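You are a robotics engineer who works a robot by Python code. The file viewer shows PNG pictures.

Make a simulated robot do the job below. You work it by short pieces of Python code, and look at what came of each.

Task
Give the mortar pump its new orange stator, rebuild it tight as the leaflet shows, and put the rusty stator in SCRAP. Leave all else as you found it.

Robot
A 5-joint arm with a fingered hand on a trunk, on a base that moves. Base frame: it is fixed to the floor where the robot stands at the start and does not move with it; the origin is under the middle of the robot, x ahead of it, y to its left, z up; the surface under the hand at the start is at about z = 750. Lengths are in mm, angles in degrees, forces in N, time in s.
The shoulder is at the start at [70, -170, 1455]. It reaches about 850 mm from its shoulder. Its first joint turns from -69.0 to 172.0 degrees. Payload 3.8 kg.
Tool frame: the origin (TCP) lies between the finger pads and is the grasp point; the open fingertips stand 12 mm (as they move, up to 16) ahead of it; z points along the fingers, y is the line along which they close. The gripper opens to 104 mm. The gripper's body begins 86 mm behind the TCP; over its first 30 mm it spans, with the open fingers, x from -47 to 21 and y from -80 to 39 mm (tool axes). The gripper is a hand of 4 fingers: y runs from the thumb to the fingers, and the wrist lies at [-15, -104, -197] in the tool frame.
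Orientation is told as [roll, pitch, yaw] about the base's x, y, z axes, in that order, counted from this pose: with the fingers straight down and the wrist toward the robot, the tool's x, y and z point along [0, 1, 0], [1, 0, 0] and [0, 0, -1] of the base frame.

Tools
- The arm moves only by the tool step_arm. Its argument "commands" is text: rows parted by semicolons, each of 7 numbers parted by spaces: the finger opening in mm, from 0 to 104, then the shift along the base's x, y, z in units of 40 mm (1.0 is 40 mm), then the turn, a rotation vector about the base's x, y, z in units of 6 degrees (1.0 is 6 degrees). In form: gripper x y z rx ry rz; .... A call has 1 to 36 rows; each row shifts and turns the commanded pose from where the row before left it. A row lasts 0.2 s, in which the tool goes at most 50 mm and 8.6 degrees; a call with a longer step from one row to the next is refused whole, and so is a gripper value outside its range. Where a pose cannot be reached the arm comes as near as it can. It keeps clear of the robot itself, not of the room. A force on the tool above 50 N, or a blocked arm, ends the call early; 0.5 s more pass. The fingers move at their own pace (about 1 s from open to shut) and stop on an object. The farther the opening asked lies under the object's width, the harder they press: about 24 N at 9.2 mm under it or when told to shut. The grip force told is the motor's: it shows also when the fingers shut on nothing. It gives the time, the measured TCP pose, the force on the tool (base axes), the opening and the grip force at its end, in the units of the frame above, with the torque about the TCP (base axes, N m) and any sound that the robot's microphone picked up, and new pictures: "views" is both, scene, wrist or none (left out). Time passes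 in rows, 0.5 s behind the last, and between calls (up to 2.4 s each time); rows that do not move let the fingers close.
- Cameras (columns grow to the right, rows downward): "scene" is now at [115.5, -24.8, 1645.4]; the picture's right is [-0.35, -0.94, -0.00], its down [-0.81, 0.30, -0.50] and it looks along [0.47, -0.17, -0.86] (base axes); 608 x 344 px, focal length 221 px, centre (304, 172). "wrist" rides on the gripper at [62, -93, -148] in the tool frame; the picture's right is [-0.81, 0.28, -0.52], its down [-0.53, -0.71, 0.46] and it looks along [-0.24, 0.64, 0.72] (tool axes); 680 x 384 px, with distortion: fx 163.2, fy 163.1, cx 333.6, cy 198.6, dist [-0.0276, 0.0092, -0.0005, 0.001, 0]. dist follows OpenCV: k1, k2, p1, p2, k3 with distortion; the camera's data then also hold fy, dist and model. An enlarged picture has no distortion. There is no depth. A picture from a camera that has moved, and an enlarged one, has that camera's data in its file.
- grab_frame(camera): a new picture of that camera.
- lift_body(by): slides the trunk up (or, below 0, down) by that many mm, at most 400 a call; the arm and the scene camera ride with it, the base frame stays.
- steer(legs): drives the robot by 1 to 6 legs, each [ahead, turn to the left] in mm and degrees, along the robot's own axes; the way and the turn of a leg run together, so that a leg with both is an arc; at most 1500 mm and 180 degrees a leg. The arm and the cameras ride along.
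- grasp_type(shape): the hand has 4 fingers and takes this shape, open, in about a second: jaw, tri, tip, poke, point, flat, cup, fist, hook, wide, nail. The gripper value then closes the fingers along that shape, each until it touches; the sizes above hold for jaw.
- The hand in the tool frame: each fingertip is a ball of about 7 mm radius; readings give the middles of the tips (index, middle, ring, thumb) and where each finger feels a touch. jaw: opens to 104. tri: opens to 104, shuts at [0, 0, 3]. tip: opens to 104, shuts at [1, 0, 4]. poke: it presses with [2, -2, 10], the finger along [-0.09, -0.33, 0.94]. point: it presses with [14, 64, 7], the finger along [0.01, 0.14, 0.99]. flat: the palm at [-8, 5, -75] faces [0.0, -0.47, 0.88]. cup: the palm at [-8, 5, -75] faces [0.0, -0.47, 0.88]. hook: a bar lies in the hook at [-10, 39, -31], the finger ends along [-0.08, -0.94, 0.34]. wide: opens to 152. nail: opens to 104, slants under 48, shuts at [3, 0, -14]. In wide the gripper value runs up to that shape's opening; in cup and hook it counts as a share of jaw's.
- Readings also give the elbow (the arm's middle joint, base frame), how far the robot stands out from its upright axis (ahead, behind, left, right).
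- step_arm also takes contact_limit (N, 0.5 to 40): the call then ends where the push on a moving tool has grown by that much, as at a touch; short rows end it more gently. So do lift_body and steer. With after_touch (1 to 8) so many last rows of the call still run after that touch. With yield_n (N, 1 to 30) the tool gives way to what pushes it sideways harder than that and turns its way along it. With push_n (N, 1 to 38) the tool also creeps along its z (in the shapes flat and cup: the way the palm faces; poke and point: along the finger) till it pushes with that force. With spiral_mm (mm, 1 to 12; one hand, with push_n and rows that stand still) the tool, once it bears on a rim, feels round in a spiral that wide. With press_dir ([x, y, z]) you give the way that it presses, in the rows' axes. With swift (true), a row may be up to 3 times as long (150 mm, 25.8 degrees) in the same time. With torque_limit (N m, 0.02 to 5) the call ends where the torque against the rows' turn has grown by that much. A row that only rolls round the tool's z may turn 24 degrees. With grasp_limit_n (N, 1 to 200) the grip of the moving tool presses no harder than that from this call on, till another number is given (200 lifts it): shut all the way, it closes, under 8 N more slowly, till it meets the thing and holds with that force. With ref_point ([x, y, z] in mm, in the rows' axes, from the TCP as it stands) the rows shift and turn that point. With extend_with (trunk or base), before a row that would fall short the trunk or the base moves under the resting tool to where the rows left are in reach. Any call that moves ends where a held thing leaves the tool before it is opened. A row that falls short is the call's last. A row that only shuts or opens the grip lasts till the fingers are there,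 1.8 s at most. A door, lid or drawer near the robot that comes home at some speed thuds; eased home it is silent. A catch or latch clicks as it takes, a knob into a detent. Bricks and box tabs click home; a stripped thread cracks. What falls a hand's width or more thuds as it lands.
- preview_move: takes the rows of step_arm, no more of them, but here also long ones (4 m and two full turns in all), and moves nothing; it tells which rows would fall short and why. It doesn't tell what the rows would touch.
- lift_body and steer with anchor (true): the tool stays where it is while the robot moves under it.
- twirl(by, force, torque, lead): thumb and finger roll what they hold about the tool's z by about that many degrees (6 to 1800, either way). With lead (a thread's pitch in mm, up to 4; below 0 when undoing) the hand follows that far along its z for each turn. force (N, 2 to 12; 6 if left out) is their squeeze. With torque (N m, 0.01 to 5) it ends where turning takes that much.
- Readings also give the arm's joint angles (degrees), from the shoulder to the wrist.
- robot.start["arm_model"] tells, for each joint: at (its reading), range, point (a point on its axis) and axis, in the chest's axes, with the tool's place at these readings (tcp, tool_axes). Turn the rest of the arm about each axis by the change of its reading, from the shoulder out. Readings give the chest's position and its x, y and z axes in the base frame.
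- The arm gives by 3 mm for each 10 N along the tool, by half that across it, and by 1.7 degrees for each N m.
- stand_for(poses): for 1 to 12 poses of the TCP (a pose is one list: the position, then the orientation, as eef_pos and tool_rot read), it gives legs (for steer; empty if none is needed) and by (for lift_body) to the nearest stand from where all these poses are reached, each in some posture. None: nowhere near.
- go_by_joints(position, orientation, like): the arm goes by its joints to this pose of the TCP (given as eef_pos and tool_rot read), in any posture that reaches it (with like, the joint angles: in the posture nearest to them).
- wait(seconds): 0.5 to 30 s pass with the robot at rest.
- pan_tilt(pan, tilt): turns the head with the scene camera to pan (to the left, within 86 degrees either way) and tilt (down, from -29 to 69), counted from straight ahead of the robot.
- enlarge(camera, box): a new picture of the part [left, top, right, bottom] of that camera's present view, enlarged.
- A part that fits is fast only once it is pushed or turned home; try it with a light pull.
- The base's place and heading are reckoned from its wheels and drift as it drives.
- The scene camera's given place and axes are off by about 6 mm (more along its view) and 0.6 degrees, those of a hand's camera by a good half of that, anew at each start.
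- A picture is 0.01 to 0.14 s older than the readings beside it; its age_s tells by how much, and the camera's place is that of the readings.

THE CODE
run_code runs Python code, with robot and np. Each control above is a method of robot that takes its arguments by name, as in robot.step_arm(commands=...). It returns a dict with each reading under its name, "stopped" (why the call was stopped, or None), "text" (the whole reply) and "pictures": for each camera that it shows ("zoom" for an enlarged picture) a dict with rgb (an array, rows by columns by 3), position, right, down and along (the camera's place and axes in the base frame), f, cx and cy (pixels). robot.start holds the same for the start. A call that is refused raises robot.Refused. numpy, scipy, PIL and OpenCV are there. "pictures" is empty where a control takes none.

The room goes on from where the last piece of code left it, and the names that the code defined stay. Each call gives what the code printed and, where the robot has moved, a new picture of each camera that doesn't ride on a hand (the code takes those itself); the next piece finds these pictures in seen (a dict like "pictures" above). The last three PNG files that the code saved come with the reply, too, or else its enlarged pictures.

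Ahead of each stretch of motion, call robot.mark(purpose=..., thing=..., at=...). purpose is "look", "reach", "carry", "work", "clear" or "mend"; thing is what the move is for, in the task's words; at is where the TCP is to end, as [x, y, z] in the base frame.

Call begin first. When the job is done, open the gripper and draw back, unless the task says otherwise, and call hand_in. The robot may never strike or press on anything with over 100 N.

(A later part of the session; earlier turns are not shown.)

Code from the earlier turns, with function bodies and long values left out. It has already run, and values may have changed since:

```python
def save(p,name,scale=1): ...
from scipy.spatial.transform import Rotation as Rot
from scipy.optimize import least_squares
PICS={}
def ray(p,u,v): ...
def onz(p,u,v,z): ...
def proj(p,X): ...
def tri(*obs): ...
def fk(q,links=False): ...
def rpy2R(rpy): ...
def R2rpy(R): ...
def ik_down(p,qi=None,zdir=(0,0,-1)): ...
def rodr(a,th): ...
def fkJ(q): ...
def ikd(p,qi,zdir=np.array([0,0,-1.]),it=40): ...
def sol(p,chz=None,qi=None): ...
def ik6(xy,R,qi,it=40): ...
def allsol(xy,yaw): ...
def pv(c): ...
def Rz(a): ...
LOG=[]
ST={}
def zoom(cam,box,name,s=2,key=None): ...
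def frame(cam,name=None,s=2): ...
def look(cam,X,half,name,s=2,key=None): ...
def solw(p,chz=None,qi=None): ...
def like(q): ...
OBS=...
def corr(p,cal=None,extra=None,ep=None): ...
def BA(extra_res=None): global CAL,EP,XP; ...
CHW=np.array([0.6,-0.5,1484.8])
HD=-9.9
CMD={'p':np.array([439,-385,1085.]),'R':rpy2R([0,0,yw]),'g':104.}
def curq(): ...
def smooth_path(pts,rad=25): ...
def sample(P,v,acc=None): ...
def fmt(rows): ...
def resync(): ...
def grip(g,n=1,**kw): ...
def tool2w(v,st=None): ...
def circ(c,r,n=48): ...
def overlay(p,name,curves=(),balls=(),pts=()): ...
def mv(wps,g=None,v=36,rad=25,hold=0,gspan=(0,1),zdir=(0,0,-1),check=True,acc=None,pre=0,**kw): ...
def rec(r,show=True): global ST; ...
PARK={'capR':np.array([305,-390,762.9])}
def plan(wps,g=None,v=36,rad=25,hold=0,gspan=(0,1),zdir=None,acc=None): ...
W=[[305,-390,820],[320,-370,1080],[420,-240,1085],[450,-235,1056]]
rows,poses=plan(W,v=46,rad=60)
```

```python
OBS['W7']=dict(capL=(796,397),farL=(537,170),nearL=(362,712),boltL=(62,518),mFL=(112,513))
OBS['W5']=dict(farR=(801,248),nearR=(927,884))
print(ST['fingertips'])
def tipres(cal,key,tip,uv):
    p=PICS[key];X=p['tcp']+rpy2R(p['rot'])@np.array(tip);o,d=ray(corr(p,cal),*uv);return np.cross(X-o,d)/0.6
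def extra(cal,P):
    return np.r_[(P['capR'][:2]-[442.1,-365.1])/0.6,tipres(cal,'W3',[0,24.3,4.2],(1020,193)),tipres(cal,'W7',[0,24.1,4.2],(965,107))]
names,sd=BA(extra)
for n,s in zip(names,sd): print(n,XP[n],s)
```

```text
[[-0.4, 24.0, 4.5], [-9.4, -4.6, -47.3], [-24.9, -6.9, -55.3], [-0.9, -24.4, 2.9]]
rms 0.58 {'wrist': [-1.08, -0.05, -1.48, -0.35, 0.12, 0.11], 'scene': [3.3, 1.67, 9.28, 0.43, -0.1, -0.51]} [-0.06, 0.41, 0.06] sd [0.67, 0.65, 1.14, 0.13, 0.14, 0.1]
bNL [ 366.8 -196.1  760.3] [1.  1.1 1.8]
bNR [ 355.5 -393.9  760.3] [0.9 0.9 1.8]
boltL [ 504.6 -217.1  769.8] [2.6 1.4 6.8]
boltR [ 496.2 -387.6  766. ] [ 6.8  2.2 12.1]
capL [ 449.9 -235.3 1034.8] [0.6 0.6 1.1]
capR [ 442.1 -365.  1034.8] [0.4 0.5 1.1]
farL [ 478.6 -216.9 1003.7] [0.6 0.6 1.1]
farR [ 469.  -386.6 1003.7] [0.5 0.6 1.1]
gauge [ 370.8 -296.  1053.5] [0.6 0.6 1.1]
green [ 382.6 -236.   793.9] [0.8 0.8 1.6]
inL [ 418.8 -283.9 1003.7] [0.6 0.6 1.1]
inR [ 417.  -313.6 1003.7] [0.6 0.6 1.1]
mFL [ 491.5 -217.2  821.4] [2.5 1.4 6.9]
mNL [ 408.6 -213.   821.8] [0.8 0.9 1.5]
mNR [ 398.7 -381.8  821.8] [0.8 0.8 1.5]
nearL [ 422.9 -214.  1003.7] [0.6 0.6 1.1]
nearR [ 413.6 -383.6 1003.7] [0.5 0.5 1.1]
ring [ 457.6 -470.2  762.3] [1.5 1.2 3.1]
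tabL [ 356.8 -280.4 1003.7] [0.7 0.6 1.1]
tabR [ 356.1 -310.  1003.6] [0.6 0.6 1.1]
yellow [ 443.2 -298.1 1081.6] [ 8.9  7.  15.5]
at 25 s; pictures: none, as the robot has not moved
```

```python
SR=np.array([442.1,-365.0]);SL=np.array([449.9,-235.3])
r=mv([[449.6,-235.3,1033.0]],v=10,contact_limit=6)
r=grip(0,3,grasp_limit_n=14)
CAPL_GRIP=dict(ST)
t=r['touch'];print('cap centre by touch',tool2w((np.array(t[0])+t[3])/2))
robot.mark(purpose='work',thing='left red cap',at=[449.6,-235.3,1058])
r=mv([[449.6,-235.3,1058]],v=6,acc=2,contact_limit=20)
p=look('wrist',[449,-235,1035],60,'a.png',2.5,'W8')
```

```text
pos [448.2, -234.6, 1031.7] rot [0.1, 0.2, -10.0] F [0.2, -0.2, -0.1] M [0.0, -0.01, -0.01] w 34.6 g 0.0 chz 1486.1   
   rows 5 err [-1.4  0.7 -1.3] [ 0.1  0.2 -0.1]
pos [448.1, -235.0, 1031.6] rot [0.1, 0.2, -10.0] F [-1.0, -1.8, -0.1] M [-0.02, 0.0, -0.02] w 14.4 g 14.4 chz 1486.1   {'mean force': [-0.16, -0.13, -0.04], 'touch': [[0.5, 9.3, 3.3], None, None, [0.2, -7.9, 2.3]]}
   tips [[0.8, 13.2, 2.9], [-7.6, -2.6, -58.2], [-24.9, -4.6, -64.8], [0.0, -13.5, 2.9]]
cap centre by touch [ 448.8 -234.8 1028.8]
pos [450.1, -235.6, 1058.1] rot [0.1, 0.2, -10.0] F [0.4, 0.4, 0.1] M [-0.01, 0.01, 0.0] w 13.6 g 13.8 chz 1486.1   {'touch': [[1.3, 9.0, 2.6], None, None, [-1.1, -8.1, 1.8]], 'heard': 'pop'}
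   rows 7 err [ 0.5 -0.3  0.1] [ 0.1  0.2 -0.1]
at 31 s; pictures: scene, a.png
```

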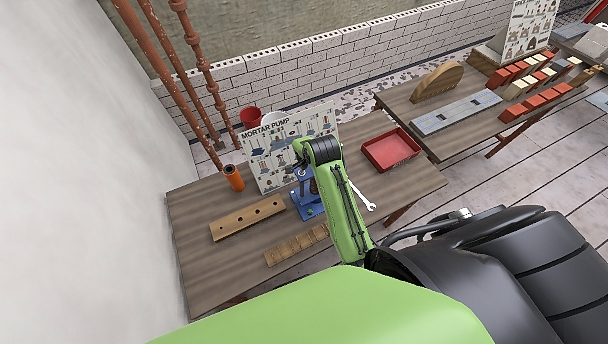

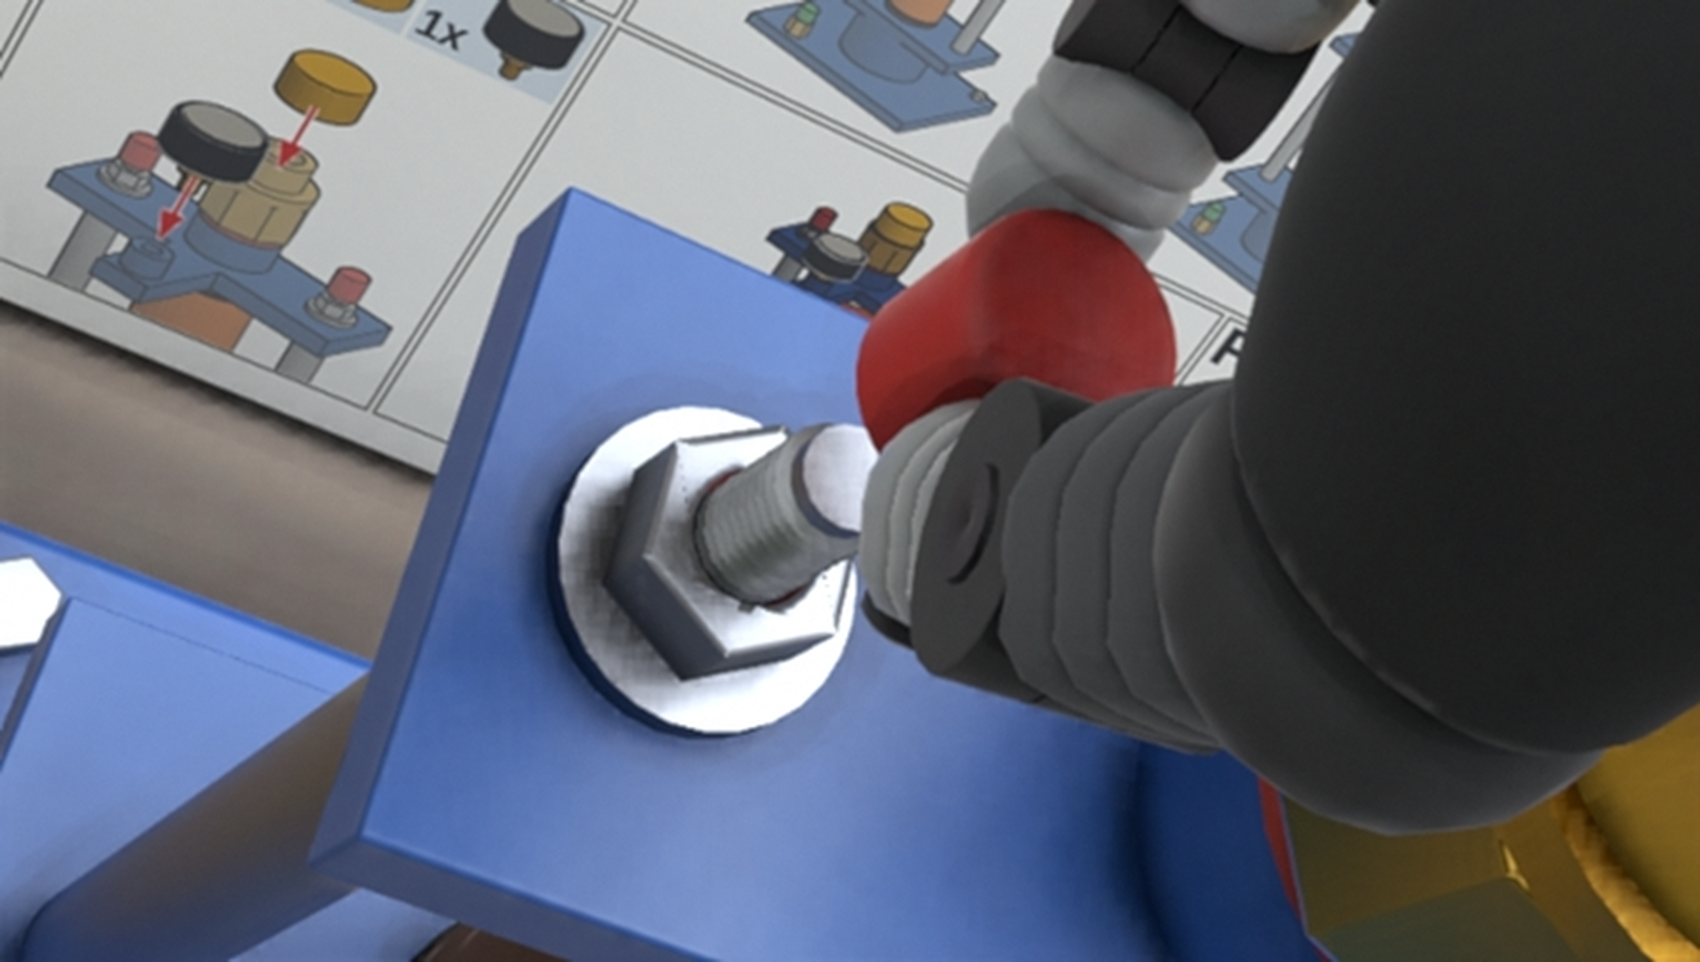

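```python
def onzc(key,u,v,z): return onz(corr(PICS[key]),u,v,z)
def fit_hex(key,uvs,c0,z0):
    def f(x):
        P=np.array([onzc(key,*uv,x[2]) for uv in uvs])[:,:2]-c0
        a=np.degrees(np.arctan2(P[:,1],P[:,0]));d=(a-x[0]+30)%60-30
        return np.r_[np.linalg.norm(P,axis=1)-x[1],np.radians(d)*9.8]
    best=min((least_squares(f,[a0,9.8,z0]) for a0 in (0,20,40)),key=lambda s:s.cost)
    return best.x[0]%60,best.x[1],best.x[2],np.sqrt(2*best.cost/len(uvs))
print('L top',fit_hex('W8',[(783,427),(677,442),(643,556),(725,655),(836,633)],SL,1014))
print('L bot',fit_hex('W8',[(637,468),(605,580),(684,679)],SL,1006))
print('R top',fit_hex('W5',[(697,416),(610,482),(633,601),(736,652)],SR,1014))
print('R bot',fit_hex('W5',[(570,510),(590,627),(694,678)],SR,1006))
for z in (1028,1030,1032,1034): print(z,onzc('W8',847,479,z))
overlay(PICS['W8'],'a.png',[circ([*SL,1031.5],4.2),circ([*SL,1030.7],5),circ([*SL,1006.2],13),circ([*SL,1003.7],13)],[],[XP['farL'],XP['nearL']])
robot.mark(purpose='carry',thing='left red cap',at=[395,-95,762])
r=mv([[440,-190,1062],[395,-110,1020],[395,-95,775]],v=44,rad=70)
r=mv([[395,-95,755]],v=2,acc=2,contact_limit=2.5)
```

```text
L top (np.float64(57.74211408450516), np.float64(9.585066316066024), np.float64(1014.6081329191028), np.float64(0.784839296771099))
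L bot (np.float64(59.495871208514146), np.float64(9.55142825589742), np.float64(1007.3470168683252), np.float64(0.5642878286342291))
R top (np.float64(55.503011264870885), np.float64(9.578548527129149), np.float64(1015.5057334826433), np.float64(0.5069329444934902))
R bot (np.float64(55.11911449615754), np.float64(9.532699636291785), np.float64(1007.7632725083982), np.float64(0.42826420137805876))
1028 [ 450.4 -236.7 1028. ]
1030 [ 449.4 -235.8 1030. ]
1032 [ 448.5 -234.9 1032. ]
1034 [ 447.6 -234.  1034. ]
Traceback (most recent call last):
  File "code29", line 17, in <module>
    r=mv([[440,-190,1062],[395,-110,1020],[395,-95,775]],v=44,rad=70)
  File "code25", line 9, in mv
    if 'would fall short: row' in t: raise Exception(t)
                                     ^^^^^^^^^^^^^^^^^^
Exception: would fall short: row 3, 4, 5 (row 3: the arm would meet the robot's body; short by 11.0 mm and 2.0 degrees; no clear posture reaches the last pose from here; with extend_with the robot looks for a place from which the rows are in reach)
fingertips at the last pose, as now bent (base frame): [[408.0, -93.0, 772.0], [393.0, -103.0, 834.0], [393.0, -120.0, 841.0], [383.0, -96.0, 772.0]]
at 31 s; pictures: scene, a.png
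```

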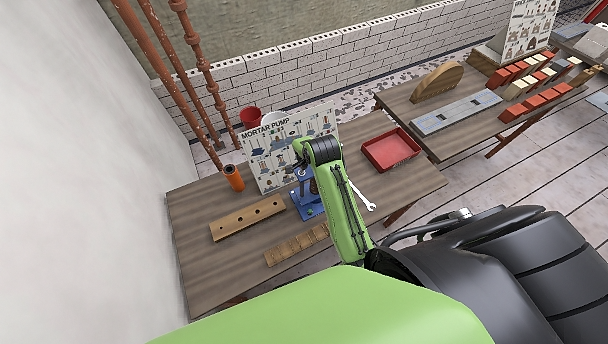

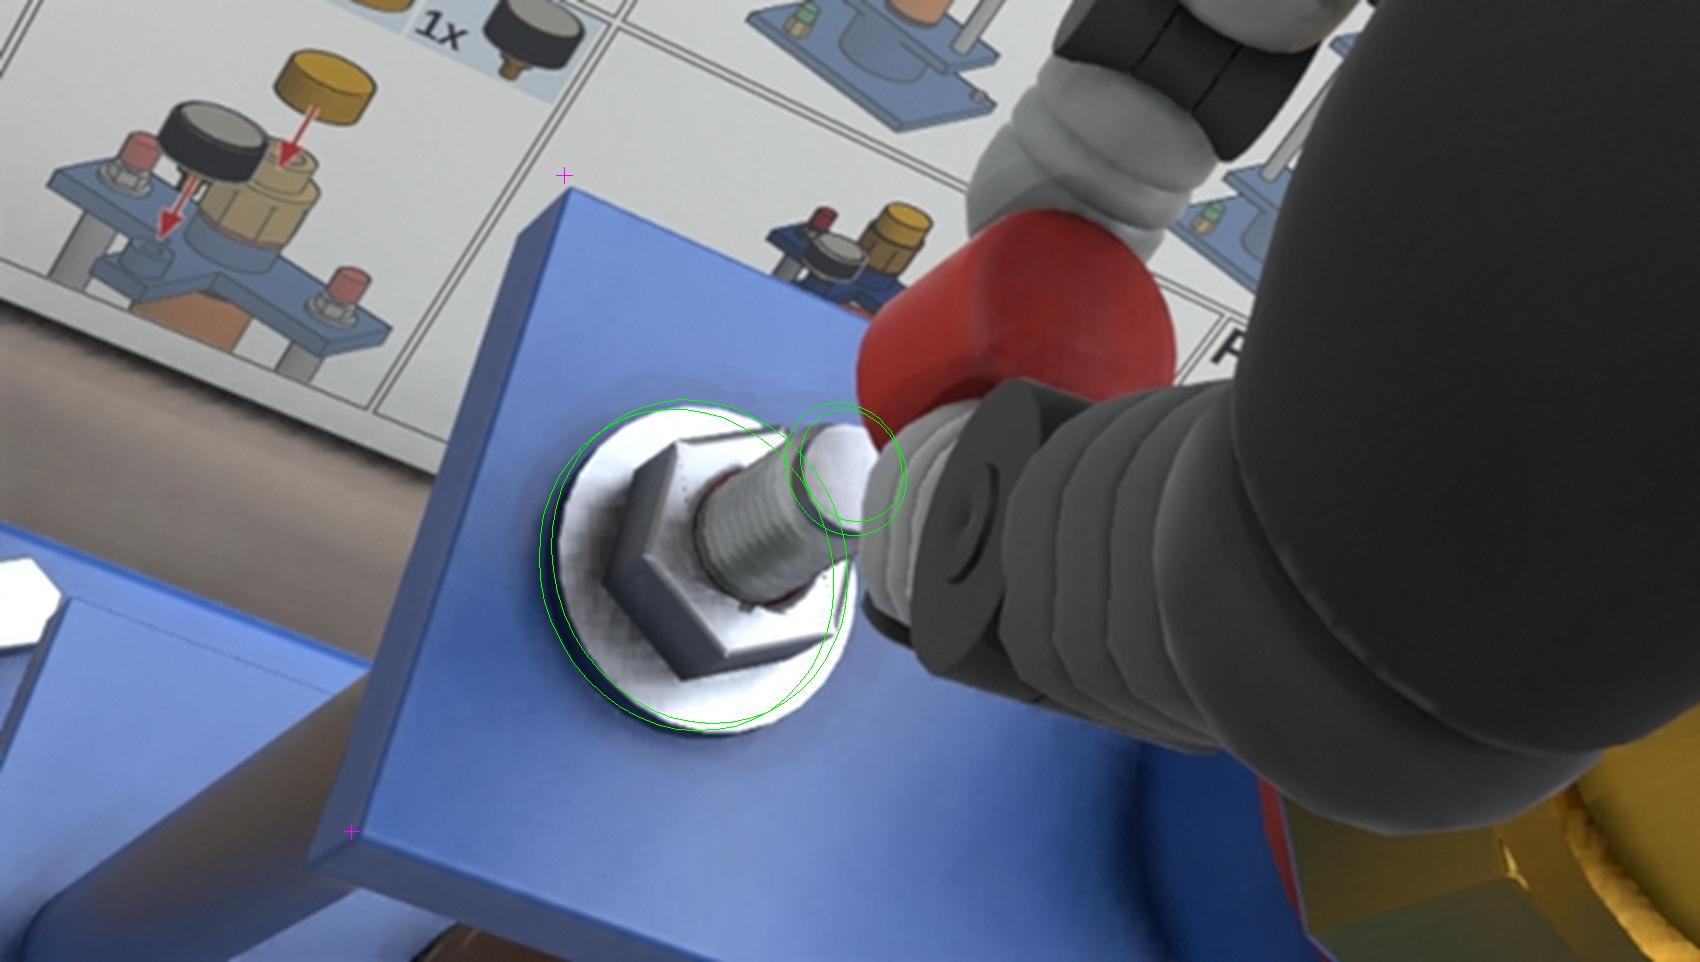

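```python
def pvw(wps,v=45,rad=40):
    try: rows,poses=plan(wps,v=v,rad=rad,zdir=(0,0,-1))
    except Exception as e: return str(e)
    t=robot.preview_move(commands=fmt(rows))['text'].split('\n')[0]
    if 'would fall short: row' in t:
        i=int(t.split('row ')[1].split(',')[0].split(' ')[0]); return 'SHORT at %s q=%s %s'%(poses[i-1][0],solw(poses[i-1][0])[0],t[:130])
    return 'ok'
for x,z in [(400,1050),(450,1050),(500,1050),(655,1030),(655,1130),(400,900),(400,770),(500,820),(300,770)]:
    print(x,z,pvw([[x,-235,z],[x,-10,z]],v=22))
```

```text
400 1050 unreachable [ 400.   -71.3 1050. ] e=23.1 q=[ -7.9 -23.  120.5 -83.8 -45.3]
450 1050 unreachable [ 450.   -52.1 1050. ] e=25.7 q=[  1.2 -23.  110.  -83.7 -45.8]
500 1050 unreachable [ 500.  -51. 1050.] e=5.8 q=[  9.6 -23.   99.8 -80.5 -40.9]
655 1030 SHORT at [ 655.   -75.9 1030. ] q=[ 37.4 -16.   54.  -57.5 -21.3] would fall short: row 17, 18, 19, 20, 21 (row 17: the arm would meet the robot's body; short by 7.0 mm and 1.0 degrees; no clear p
655 1130 SHORT at [ 655.   -74.1 1130. ] q=[ 40.2 -17.8  69.  -75.9 -22.8] would fall short: row 18, 19, 20, 21, 22 (row 18: the arm would meet the robot's body; short by 19.0 mm and 3.0 degrees; no clear 
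400 900 unreachable [400.  -30.9 900. ] e=2.8 q=[-10.9 -23.   91.  -49.3 -40.1]
400 770 SHORT at [400.  -97.3 770. ] q=[ -0.2 -11.1  54.9 -19.2 -18.6] would fall short: row 20, 21, 22, 23, 24, 25 (row 20: the arm would meet the robot's body; short by 11.0 mm and 1.0 degrees; no cl
500 820 SHORT at [ 500.  -117.9  820. ] q=[ 13.3 -10.2  50.4 -28.  -16.7] would fall short: row 17, 18, 19, 20, 21, 22, 23 (row 17: the arm would meet the robot's body; short by 7.0 mm and 1.0 degrees; no
300 770 SHORT at [300.  -95.5 770. ] q=[-16.9 -11.4  70.3 -17.5 -18.3] would fall short: row 22, 23, 24, 25, 26, 27 (row 22: the arm would meet the robot's body; short by 16.0 mm and 2.0 degrees; no cl
at 31 s; pictures: scene
```

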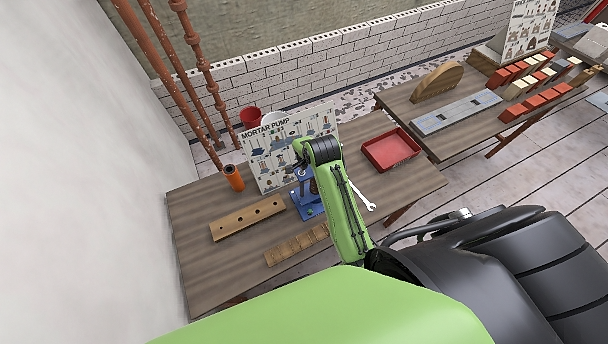

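```python
W=[[410,-215,1062],[355,-190,1010],[370,-160,850],[385,-135,800],[385,-135,775]]
print(pvw(W,44,50))
robot.mark(purpose='carry',thing='left red cap',at=[385,-135,763])
r=mv(W,v=44,rad=50)
r=mv([[385,-135,755]],v=2,acc=2,contact_limit=2.5)
PARK['capL']=CMD['p'].copy()
p=look('wrist',[385,-135,755],60,'a.png',2,'W9')
```

```text
ok
pos [385.9, -136.1, 775.1] rot [0.1, 0.2, 0.4] F [0.0, -0.7, 0.1] M [0.0, -0.04, 0.03] w 14.4 g 14.4 chz 1485.3   {'touch': [[0.6, 9.3, 3.0], None, None, [0.7, -6.7, 1.9]]}
   rows 11 err [ 0.9 -1.1  0.1] [0.1 0.2 0.1]
pos [386.9, -135.3, 761.2] rot [0.0, 0.2, 0.4] F [0.4, -0.3, 0.4] M [-0.03, 0.01, -0.01] w 13.5 g 13.9 chz 1485.2 STOP: stopped in row 9: the force on the tool changed by as much as was asked; the commanded pose now lies on the row's line, as far along as the tool got {'touch': [[0.4, 8.8, 2.5], None, None, [-0.3, -7.5, 2.3]]}
at 36 s; pictures: scene, a.png
```

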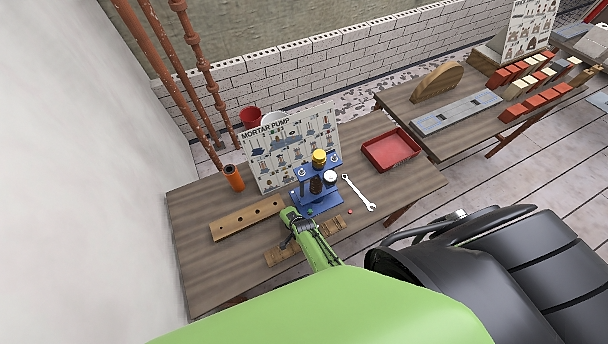

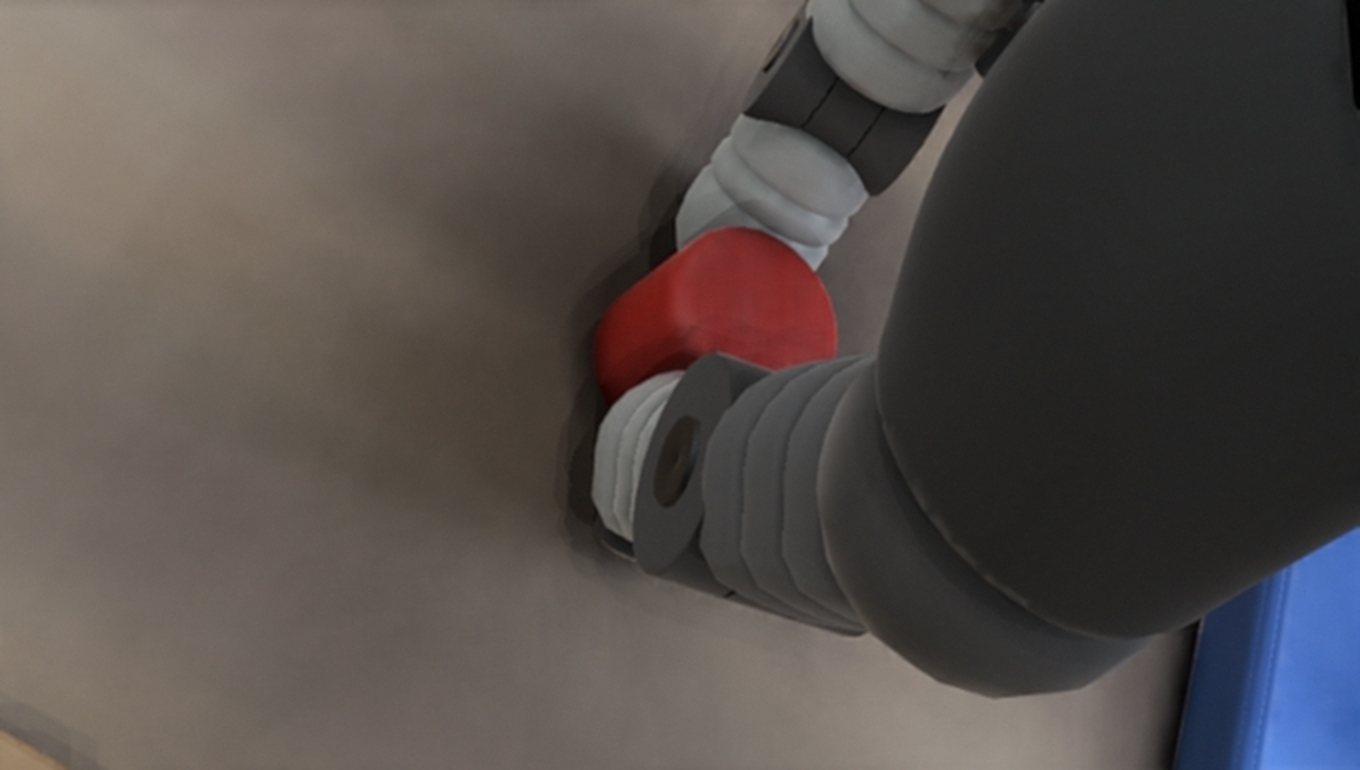

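```python
PARK['capL_m']=np.array(ST['eef_pos'])
robot.mark(purpose='clear',thing='left red cap',at=[385,-135,800])
grip(32,2)
robot.mark(purpose='reach',thing='left nut',at=[449.5,-235.3,1010])
r=mv([[385,-135,800],[370,-160,850],[355,-190,1020],[410,-220,1066],[449.5,-235.3,1058]],v=44,rad=50)
r=rec(robot.grasp_type(shape='nail'));print(r['fingertips']);CMD['g']=104
r=grip(30,3);print(r['text'])
p=look('wrist',[449,-235,1045],70,'a.png',2.5,'W10')
```

```text
pos [385.7, -135.3, 762.1] rot [0.0, 0.1, 0.4] F [-1.2, 0.8, 2.7] M [0.0, -0.04, -0.01] w 29.8 g 0.1 chz 1485.4   {'mean force': [-0.23, -0.03, 0.49], 'touch': [[2.8, 23.6, 12.4], None, None, None]}
   tips [[0.0, 22.4, 3.8], [-8.4, -3.6, -48.3], [-24.9, -7.3, -55.1], [-1.0, -26.0, 3.1]]
pos [450.6, -235.7, 1059.7] rot [0.1, 0.3, -10.1] F [0.1, -0.7, -0.4] M [-0.02, -0.01, 0.03] w 30.3 g 0.0 chz 1485.3   
   rows 11 err [ 1.1 -0.4  1.7] [ 0.1  0.3 -0.2]
pos [450.5, -235.6, 1060.0] rot [0.2, 0.1, -10.0] F [1.0, -0.3, -0.9] M [0.0, 0.0, -0.01] w 99.6 g 0.1 chz 1485.3   
[[-0.5, 56.9, 2.6], [-9.4, -4.3, -46.7], [-24.9, -7.3, -55.1], [-0.2, -59.0, 1.7]]
pos [450.5, -235.6, 1059.9] rot [0.2, 0.2, -10.0] F [-0.1, -0.2, -0.3] M [0.01, -0.01, -0.03] w 30.2 g 0.0 chz 1485.3   {'mean force': [0.03, -0.06, 0.01]}
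   tips [[2.3, 22.5, -14.2], [-9.4, -4.3, -46.7], [-24.9, -7.3, -55.1], [2.0, -22.7, -15.5]]
time_s: 44.5
eef_pos: [450.5, -235.6, 1059.9]
tool_rot: [0.2, 0.2, -10.0]
wrist_force: [-0.1, -0.2, -0.3]
mean force: [0.03, -0.06, 0.01]
moment: [0.01, -0.01, -0.03]
width: 30.2
grip_force: 0.0
shape: nail
fingertips: [[2.3, 22.5, -14.2], [-9.4, -4.3, -46.7], [-24.9, -7.3, -55.1], [2.0, -22.7, -15.5]]
joint angles: [2.8, 0.0, 0.0, 115.5, 0.0, -81.5, 0.1]
elbow: [85.4, -189.1, 1145.7]
joints allow a turn about the tool's z of: [0.0, 0.0]
trunk travel left (down, up): [-937.0, 3.0]
robot x, y, heading: [0.4, -2.1, -10.1]
stands out: [548.0, 272.0, 309.0, 309.0]
chest position: [0.0, -0.7, 1485.3]
chest axes: [[0.9851, -0.1718, 0.0], [0.1718, 0.9851, 0.0001], [0.0, -0.0001, 1.0]]
head pan, tilt: [-20.4, 59.9]
at 45 s; pictures: scene, a.png
```

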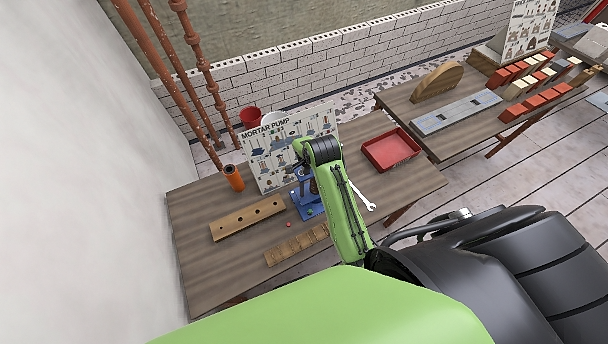

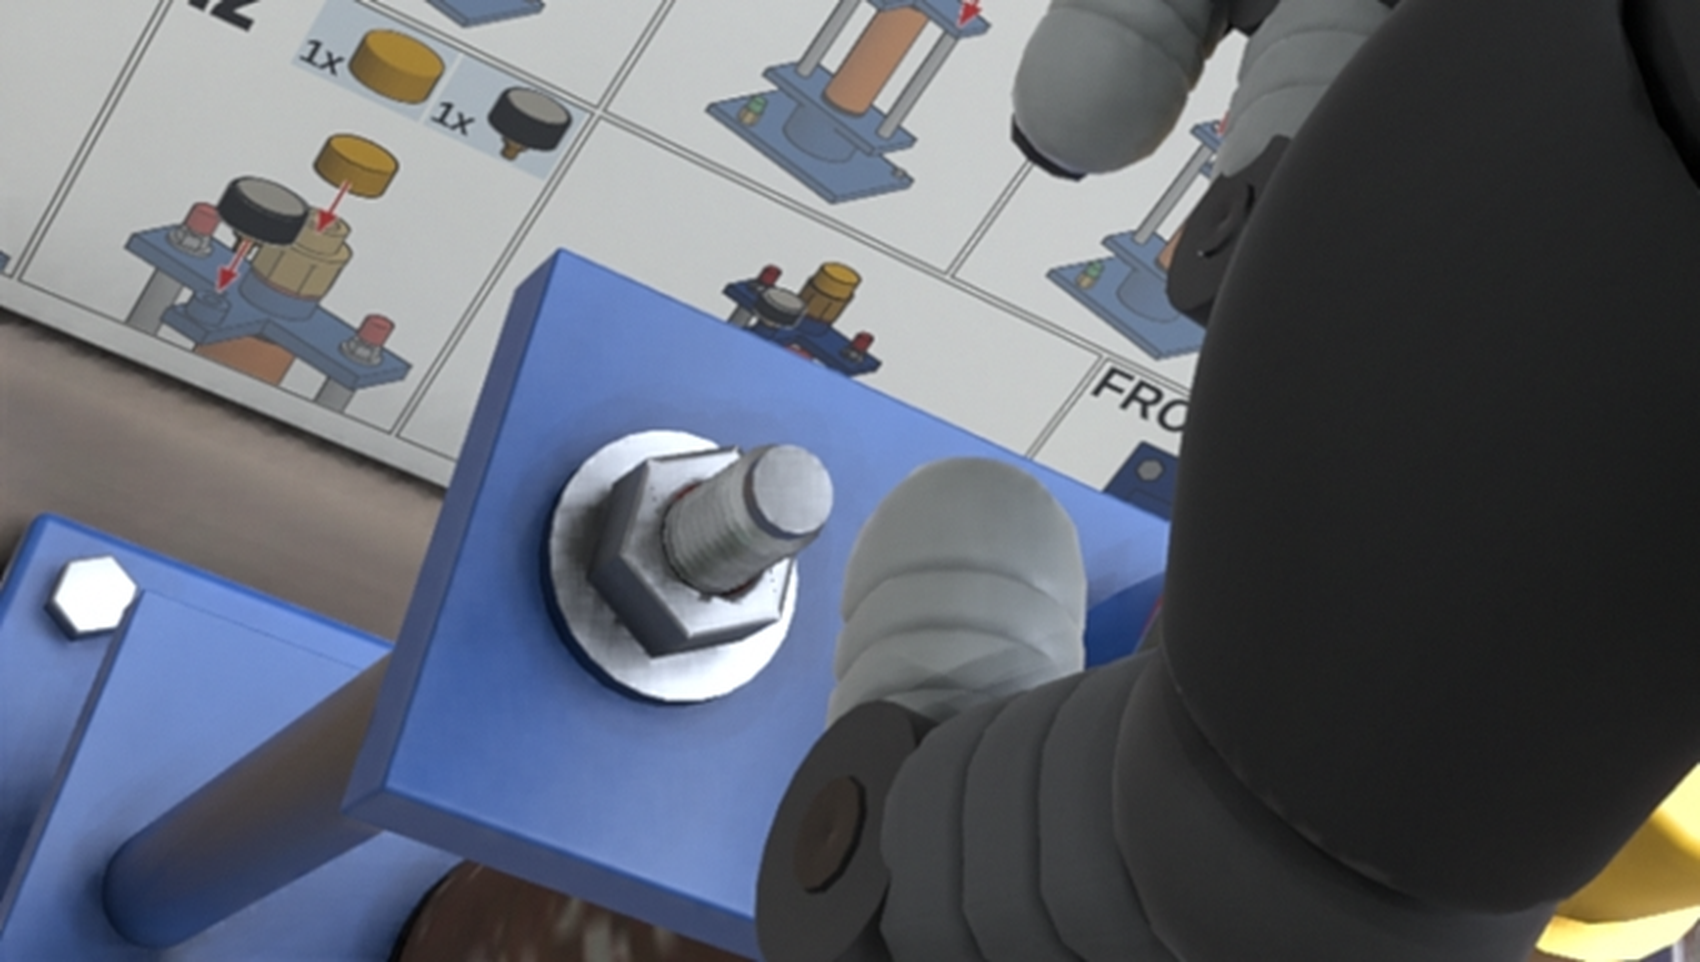

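```python
AXP=(SL+SR)/2
def fit_circ(key,uvs,c0=None,z0=1050,zfix=None):
    def f(x):
        z=zfix if zfix is not None else x[1]
        P=np.array([onzc(key,*uv,z) for uv in uvs])[:,:2]-(c0 if zfix is None else x[1:3])
        return np.linalg.norm(P,axis=1)-x[0]
    if zfix is None: s=least_squares(f,[20,z0])
    else:
        P=np.array([onzc(key,*uv,zfix) for uv in uvs])[:,:2]; s=least_squares(f,[10,*P.mean(0)])
    return s.x.round(2),np.sqrt(np.mean(s.fun**2)).round(2)
print('yellow',fit_circ('W3',[(250,14),(400,68),(500,150),(560,243),(578,350),(560,460),(500,560),(420,615),(320,648),(220,655),(130,630),(40,570)],AXP,1078))
print('yellow',fit_circ('W2',[(785,209),(900,255),(943,350),(905,450),(740,523),(620,470),(597,380),(650,265)],AXP,1078))
print('gauge',fit_circ('S1',[(803,294),(899,375),(803,455),(707,375)],zfix=1052))
# hex corners of the coupling in S3 : top and bottom of the vertical edges
for uv in [(396,705),(536,700),(291,622)]:
    print([ (z,np.round(np.linalg.norm(onzc('S3',*uv,z)[:2]-AXP),1),np.round(np.degrees(np.arctan2(*(onzc('S3',*uv,z)[:2]-AXP)[::-1])))) for z in (1045,1050,1055)])
for uv in [(393,793),(525,790),(291,714)]:
    print([ (z,np.round(np.linalg.norm(onzc('S3',*uv,z)[:2]-AXP),1),np.round(np.degrees(np.arctan2(*(onzc('S3',*uv,z)[:2]-AXP)[::-1])))) for z in (1020,1025,1030)])
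print(tri((corr(PICS['W0']),934,286),(corr(PICS['S1']),745,185)))
look('scene',[446,-280,1060],130,'a.png',2.5)
frame('wrist','b.png',2);
```

```text
yellow (array([  20.5, 1078. ]), np.float64(0.26))
yellow (array([  20.5, 1078.8]), np.float64(0.28))
gauge (array([  23.2,  371.3, -296.4]), np.float64(0.4))
[(1045, np.float64(21.5), np.float64(128.0)), (1050, np.float64(24.6), np.float64(130.0)), (1055, np.float64(27.7), np.float64(132.0))]
[(1045, np.float64(22.4), np.float64(-178.0)), (1050, np.float64(24.9), np.float64(177.0)), (1055, np.float64(27.6), np.float64(173.0))]
[(1045, np.float64(23.2), np.float64(75.0)), (1050, np.float64(24.5), np.float64(83.0)), (1055, np.float64(26.2), np.float64(89.0))]
[(1020, np.float64(20.3), np.float64(130.0)), (1025, np.float64(23.4), np.float64(132.0)), (1030, np.float64(26.4), np.float64(133.0))]
[(1020, np.float64(22.1), np.float64(-177.0)), (1025, np.float64(24.5), np.float64(178.0)), (1030, np.float64(27.0), np.float64(174.0))]
[(1020, np.float64(22.3), np.float64(75.0)), (1025, np.float64(23.5), np.float64(82.0)), (1030, np.float64(25.1), np.float64(89.0))]
(array([ 437.6, -322.4, 1045.7]), [9.2, 9.2])
at 45 s; pictures: a.png, b.png
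```

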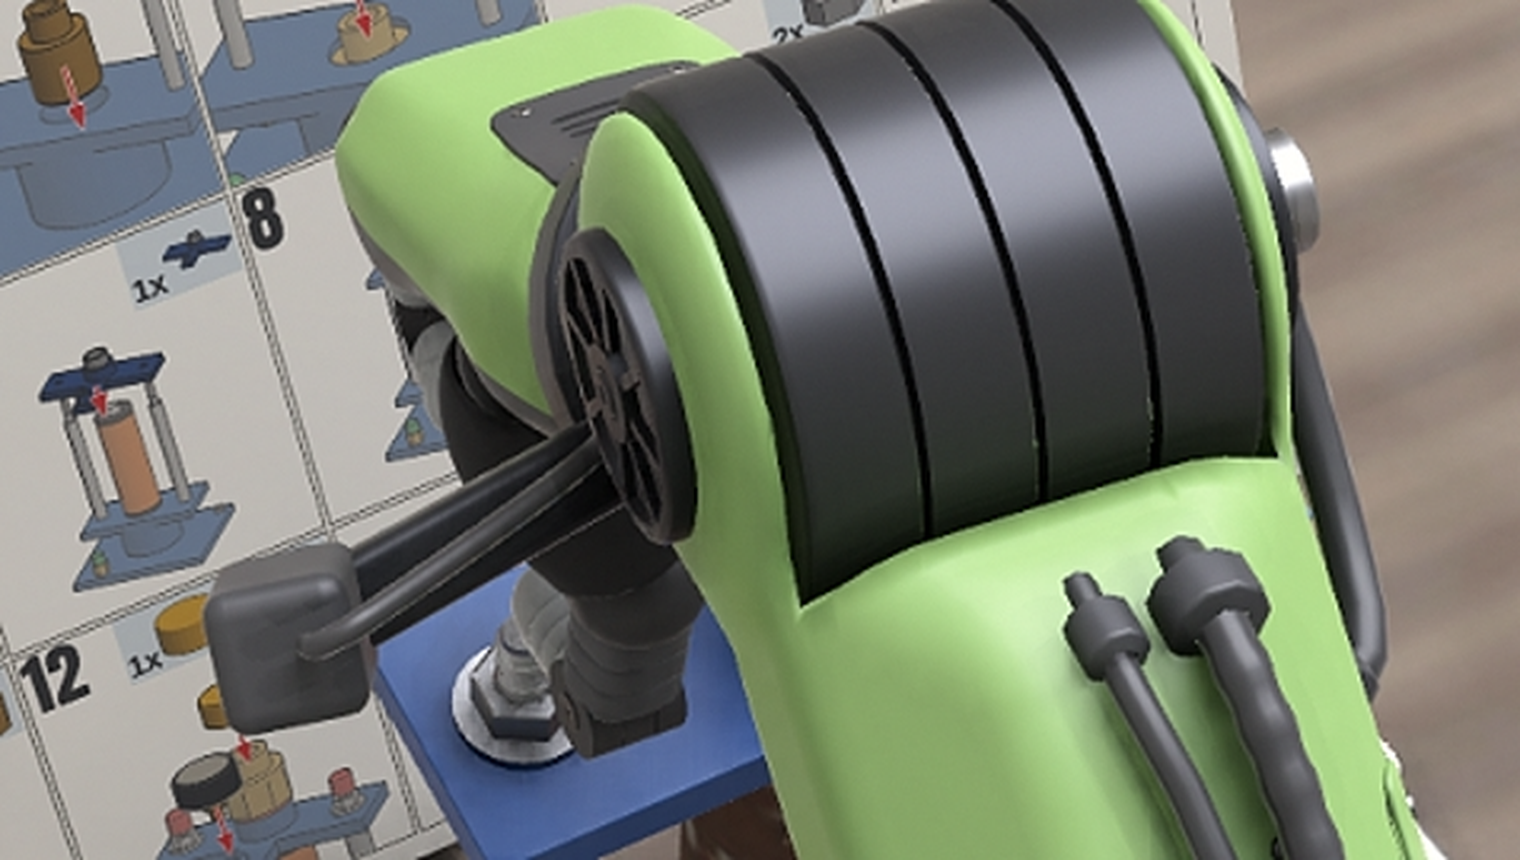

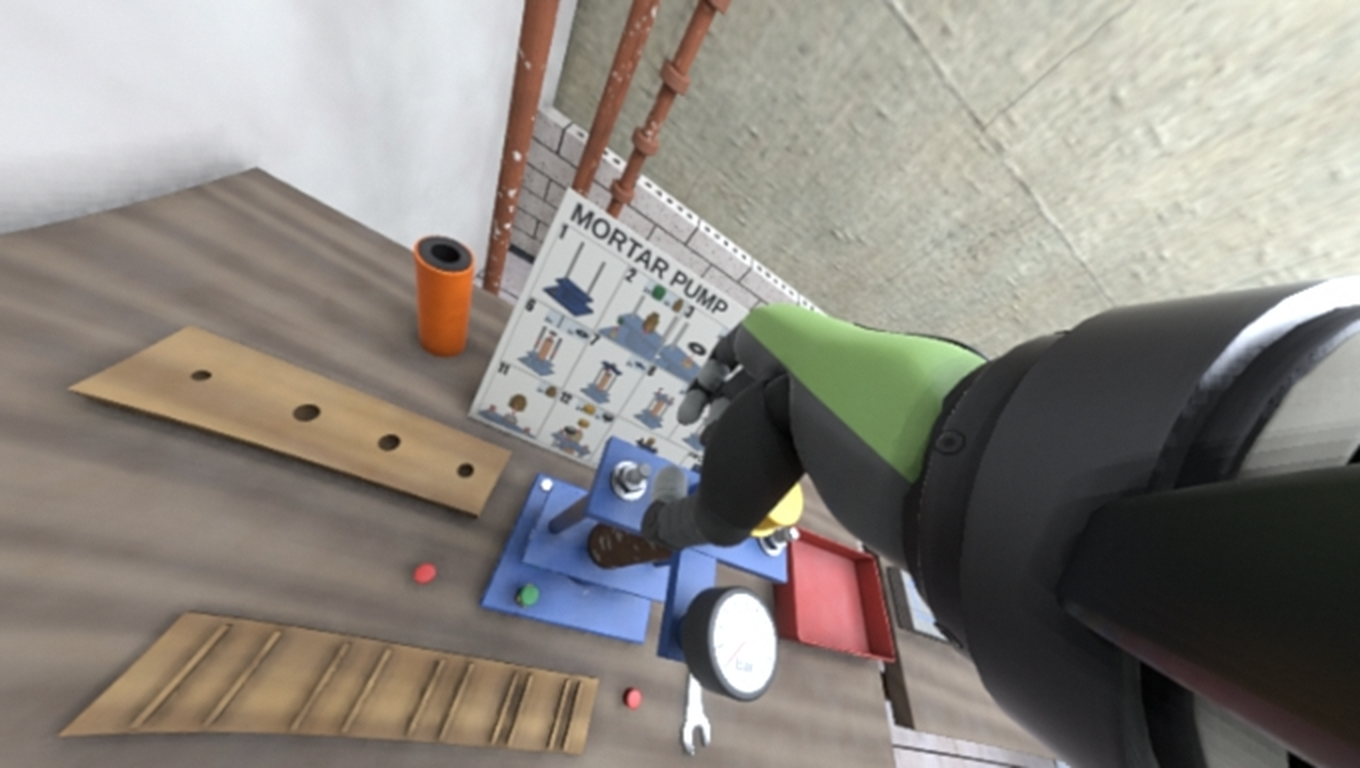

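```python
def tcp_for(xy,z,off=(2.3,0)):
    p=np.array([xy[0],xy[1],z],float)
    for _ in range(2):
        yw=solw(p)[2];d=rpy2R([0,0,yw])@[off[0],off[1],0];p=np.array([xy[0]-d[0],xy[1]-d[1],z])
    return p
r=mv([tcp_for(SL,1045),tcp_for(SL,1008)],v=16,contact_limit=4) if False else mv([tcp_for(SL,1045),tcp_for(SL,1012)],v=16)
r=mv([tcp_for(SL,993)],v=2,acc=2,contact_limit=2.5)
print(r['fingertips'])
p=look('wrist',[449,-235,1012],55,'a.png',2.5,'W11')
```

```text
pos [449.2, -237.5, 1011.9] rot [-0.1, 0.2, -10.0] F [0.1, -0.3, -0.7] M [0.0, 0.01, -0.01] w 30.2 g 0.1 chz 1485.3   
   rows 5 err [-0.3  0.1 -0.1] [-0.1  0.2  0.3]
pos [449.3, -237.9, 996.7] rot [0.0, 0.0, -10.2] F [0.1, -0.2, 1.0] M [-0.02, -0.03, -0.01] w 30.2 g 0.1 chz 1485.3 STOP: stopped in row 10: the force on the tool changed by as much as was asked; the commanded pose now lies on the row's line, as far along as the tool got {'touch': [[6.0, 17.9, -7.5], None, None, None]}
[[2.3, 22.5, -14.2], [-7.8, -3.2, -45.8], [-24.9, -7.3, -55.1], [0.8, -23.5, -14.8]]
at 48 s; pictures: scene, a.png
```

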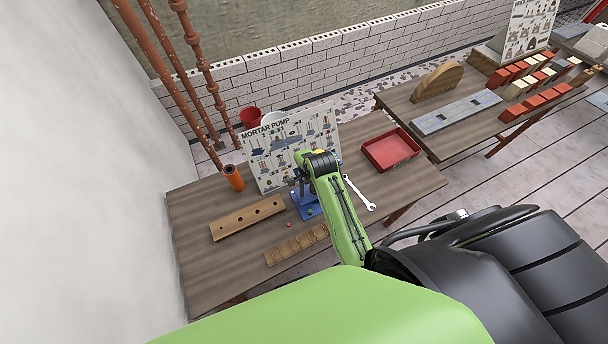

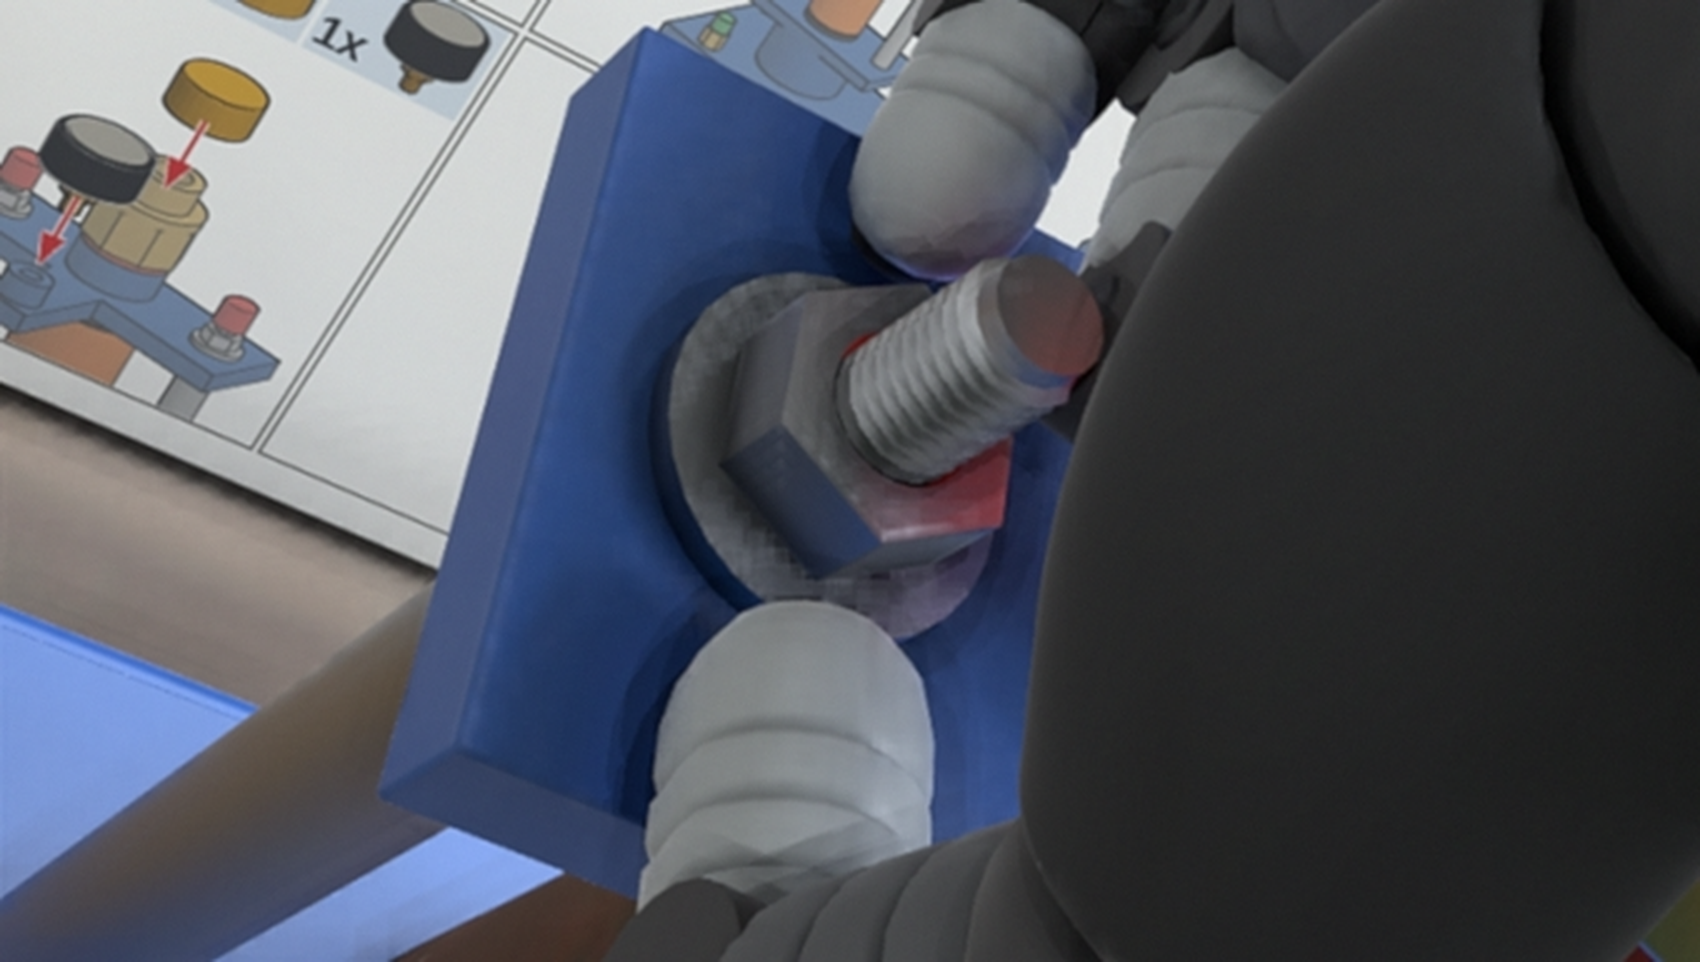

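```python
print('before',fit_hex('W11',[(805,293),(779,425),(880,541),(1001,526)],SL,1014))
r=mv([tcp_for(SL,999.7)],v=3,acc=3)
robot.mark(purpose='work',thing='left nut',at=list(map(float,tcp_for(SL,1016))))
r=grip(0,2,grasp_limit_n=12)
p=look('wrist',[449,-235,1012],55,'a.png',2,'W12')
r=rec(robot.twirl(by=-40,force=12,lead=-1.5));print(r['text'])
p=look('wrist',[449,-235,1012],55,'b.png',2.5,'W13')
```

```text
before (np.float64(54.318014604578124), np.float64(9.804598631169924), np.float64(1017.0256277684485), np.float64(1.0722012720315042))
pos [448.7, -238.0, 998.7] rot [-0.1, 0.1, -10.1] F [-0.5, -1.1, 0.2] M [0.02, 0.0, 0.02] w 30.1 g 0.0 chz 1485.3   
   rows 1 err [-0.8 -0.4 -1. ] [-0.1  0.1  0.2]
pos [448.8, -238.1, 999.1] rot [-0.1, 0.0, -10.2] F [-0.4, 0.6, 0.5] M [-0.02, 0.02, -0.02] w 17.7 g 12.1 chz 1485.3   {'mean force': [0.2, -0.31, 0.31], 'touch': [[3.9, 13.1, -6.9], None, None, [1.4, -9.3, -11.0]]}
   tips [[3.1, 17.0, -12.6], [-9.1, -2.8, -58.3], [-24.4, -4.6, -65.6], [2.7, -14.8, -15.5]]
pos [448.8, -238.1, 999.1] rot [-0.1, 0.0, -10.2] F [-0.3, 1.0, 0.5] M [0.0, -0.03, -0.01] w 17.7 g 11.9 chz 1485.3 STOP: the wrist has no room to roll {'mean force': [0.34, 0.87, 0.28], 'touch': [[3.7, 12.6, -6.8], None, None, [0.8, -9.2, -11.4]], 'fingers rolled': 0.0, 'strokes': 0}
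time_s: 53.9
eef_pos: [448.8, -238.1, 999.1]
tool_rot: [-0.1, 0.0, -10.2]
wrist_force: [-0.3, 1.0, 0.5]
mean force: [0.34, 0.87, 0.28]
moment: [0.0, -0.03, -0.01]
width: 17.7
grip_force: 11.9
shape: nail
fingertips: [[3.1, 17.0, -12.6], [-9.2, -3.0, -59.0], [-24.9, -3.6, -65.0], [2.7, -14.8, -15.5]]
touch: [[3.7, 12.6, -6.8], -, -, [0.8, -9.2, -11.4]]
joint angles: [-0.2, 0.3, 0.0, 106.6, 0.0, -69.4, 0.3]
elbow: [69.3, -187.0, 1145.5]
trunk travel left (down, up): [-937.0, 3.0]
robot x, y, heading: [0.4, -2.1, -10.1]
stands out: [543.0, 272.0, 309.0, 309.0]
chest position: [0.0, -0.4, 1485.3]
chest axes: [[0.9851, -0.1718, 0.0], [0.1718, 0.9851, -0.0001], [0.0, 0.0001, 1.0]]
head pan, tilt: [-20.4, 59.9]
fingers rolled: 0.0
strokes: 0
stopped: the wrist has no room to roll
at 54 s; pictures: scene, a.png, b.png
```

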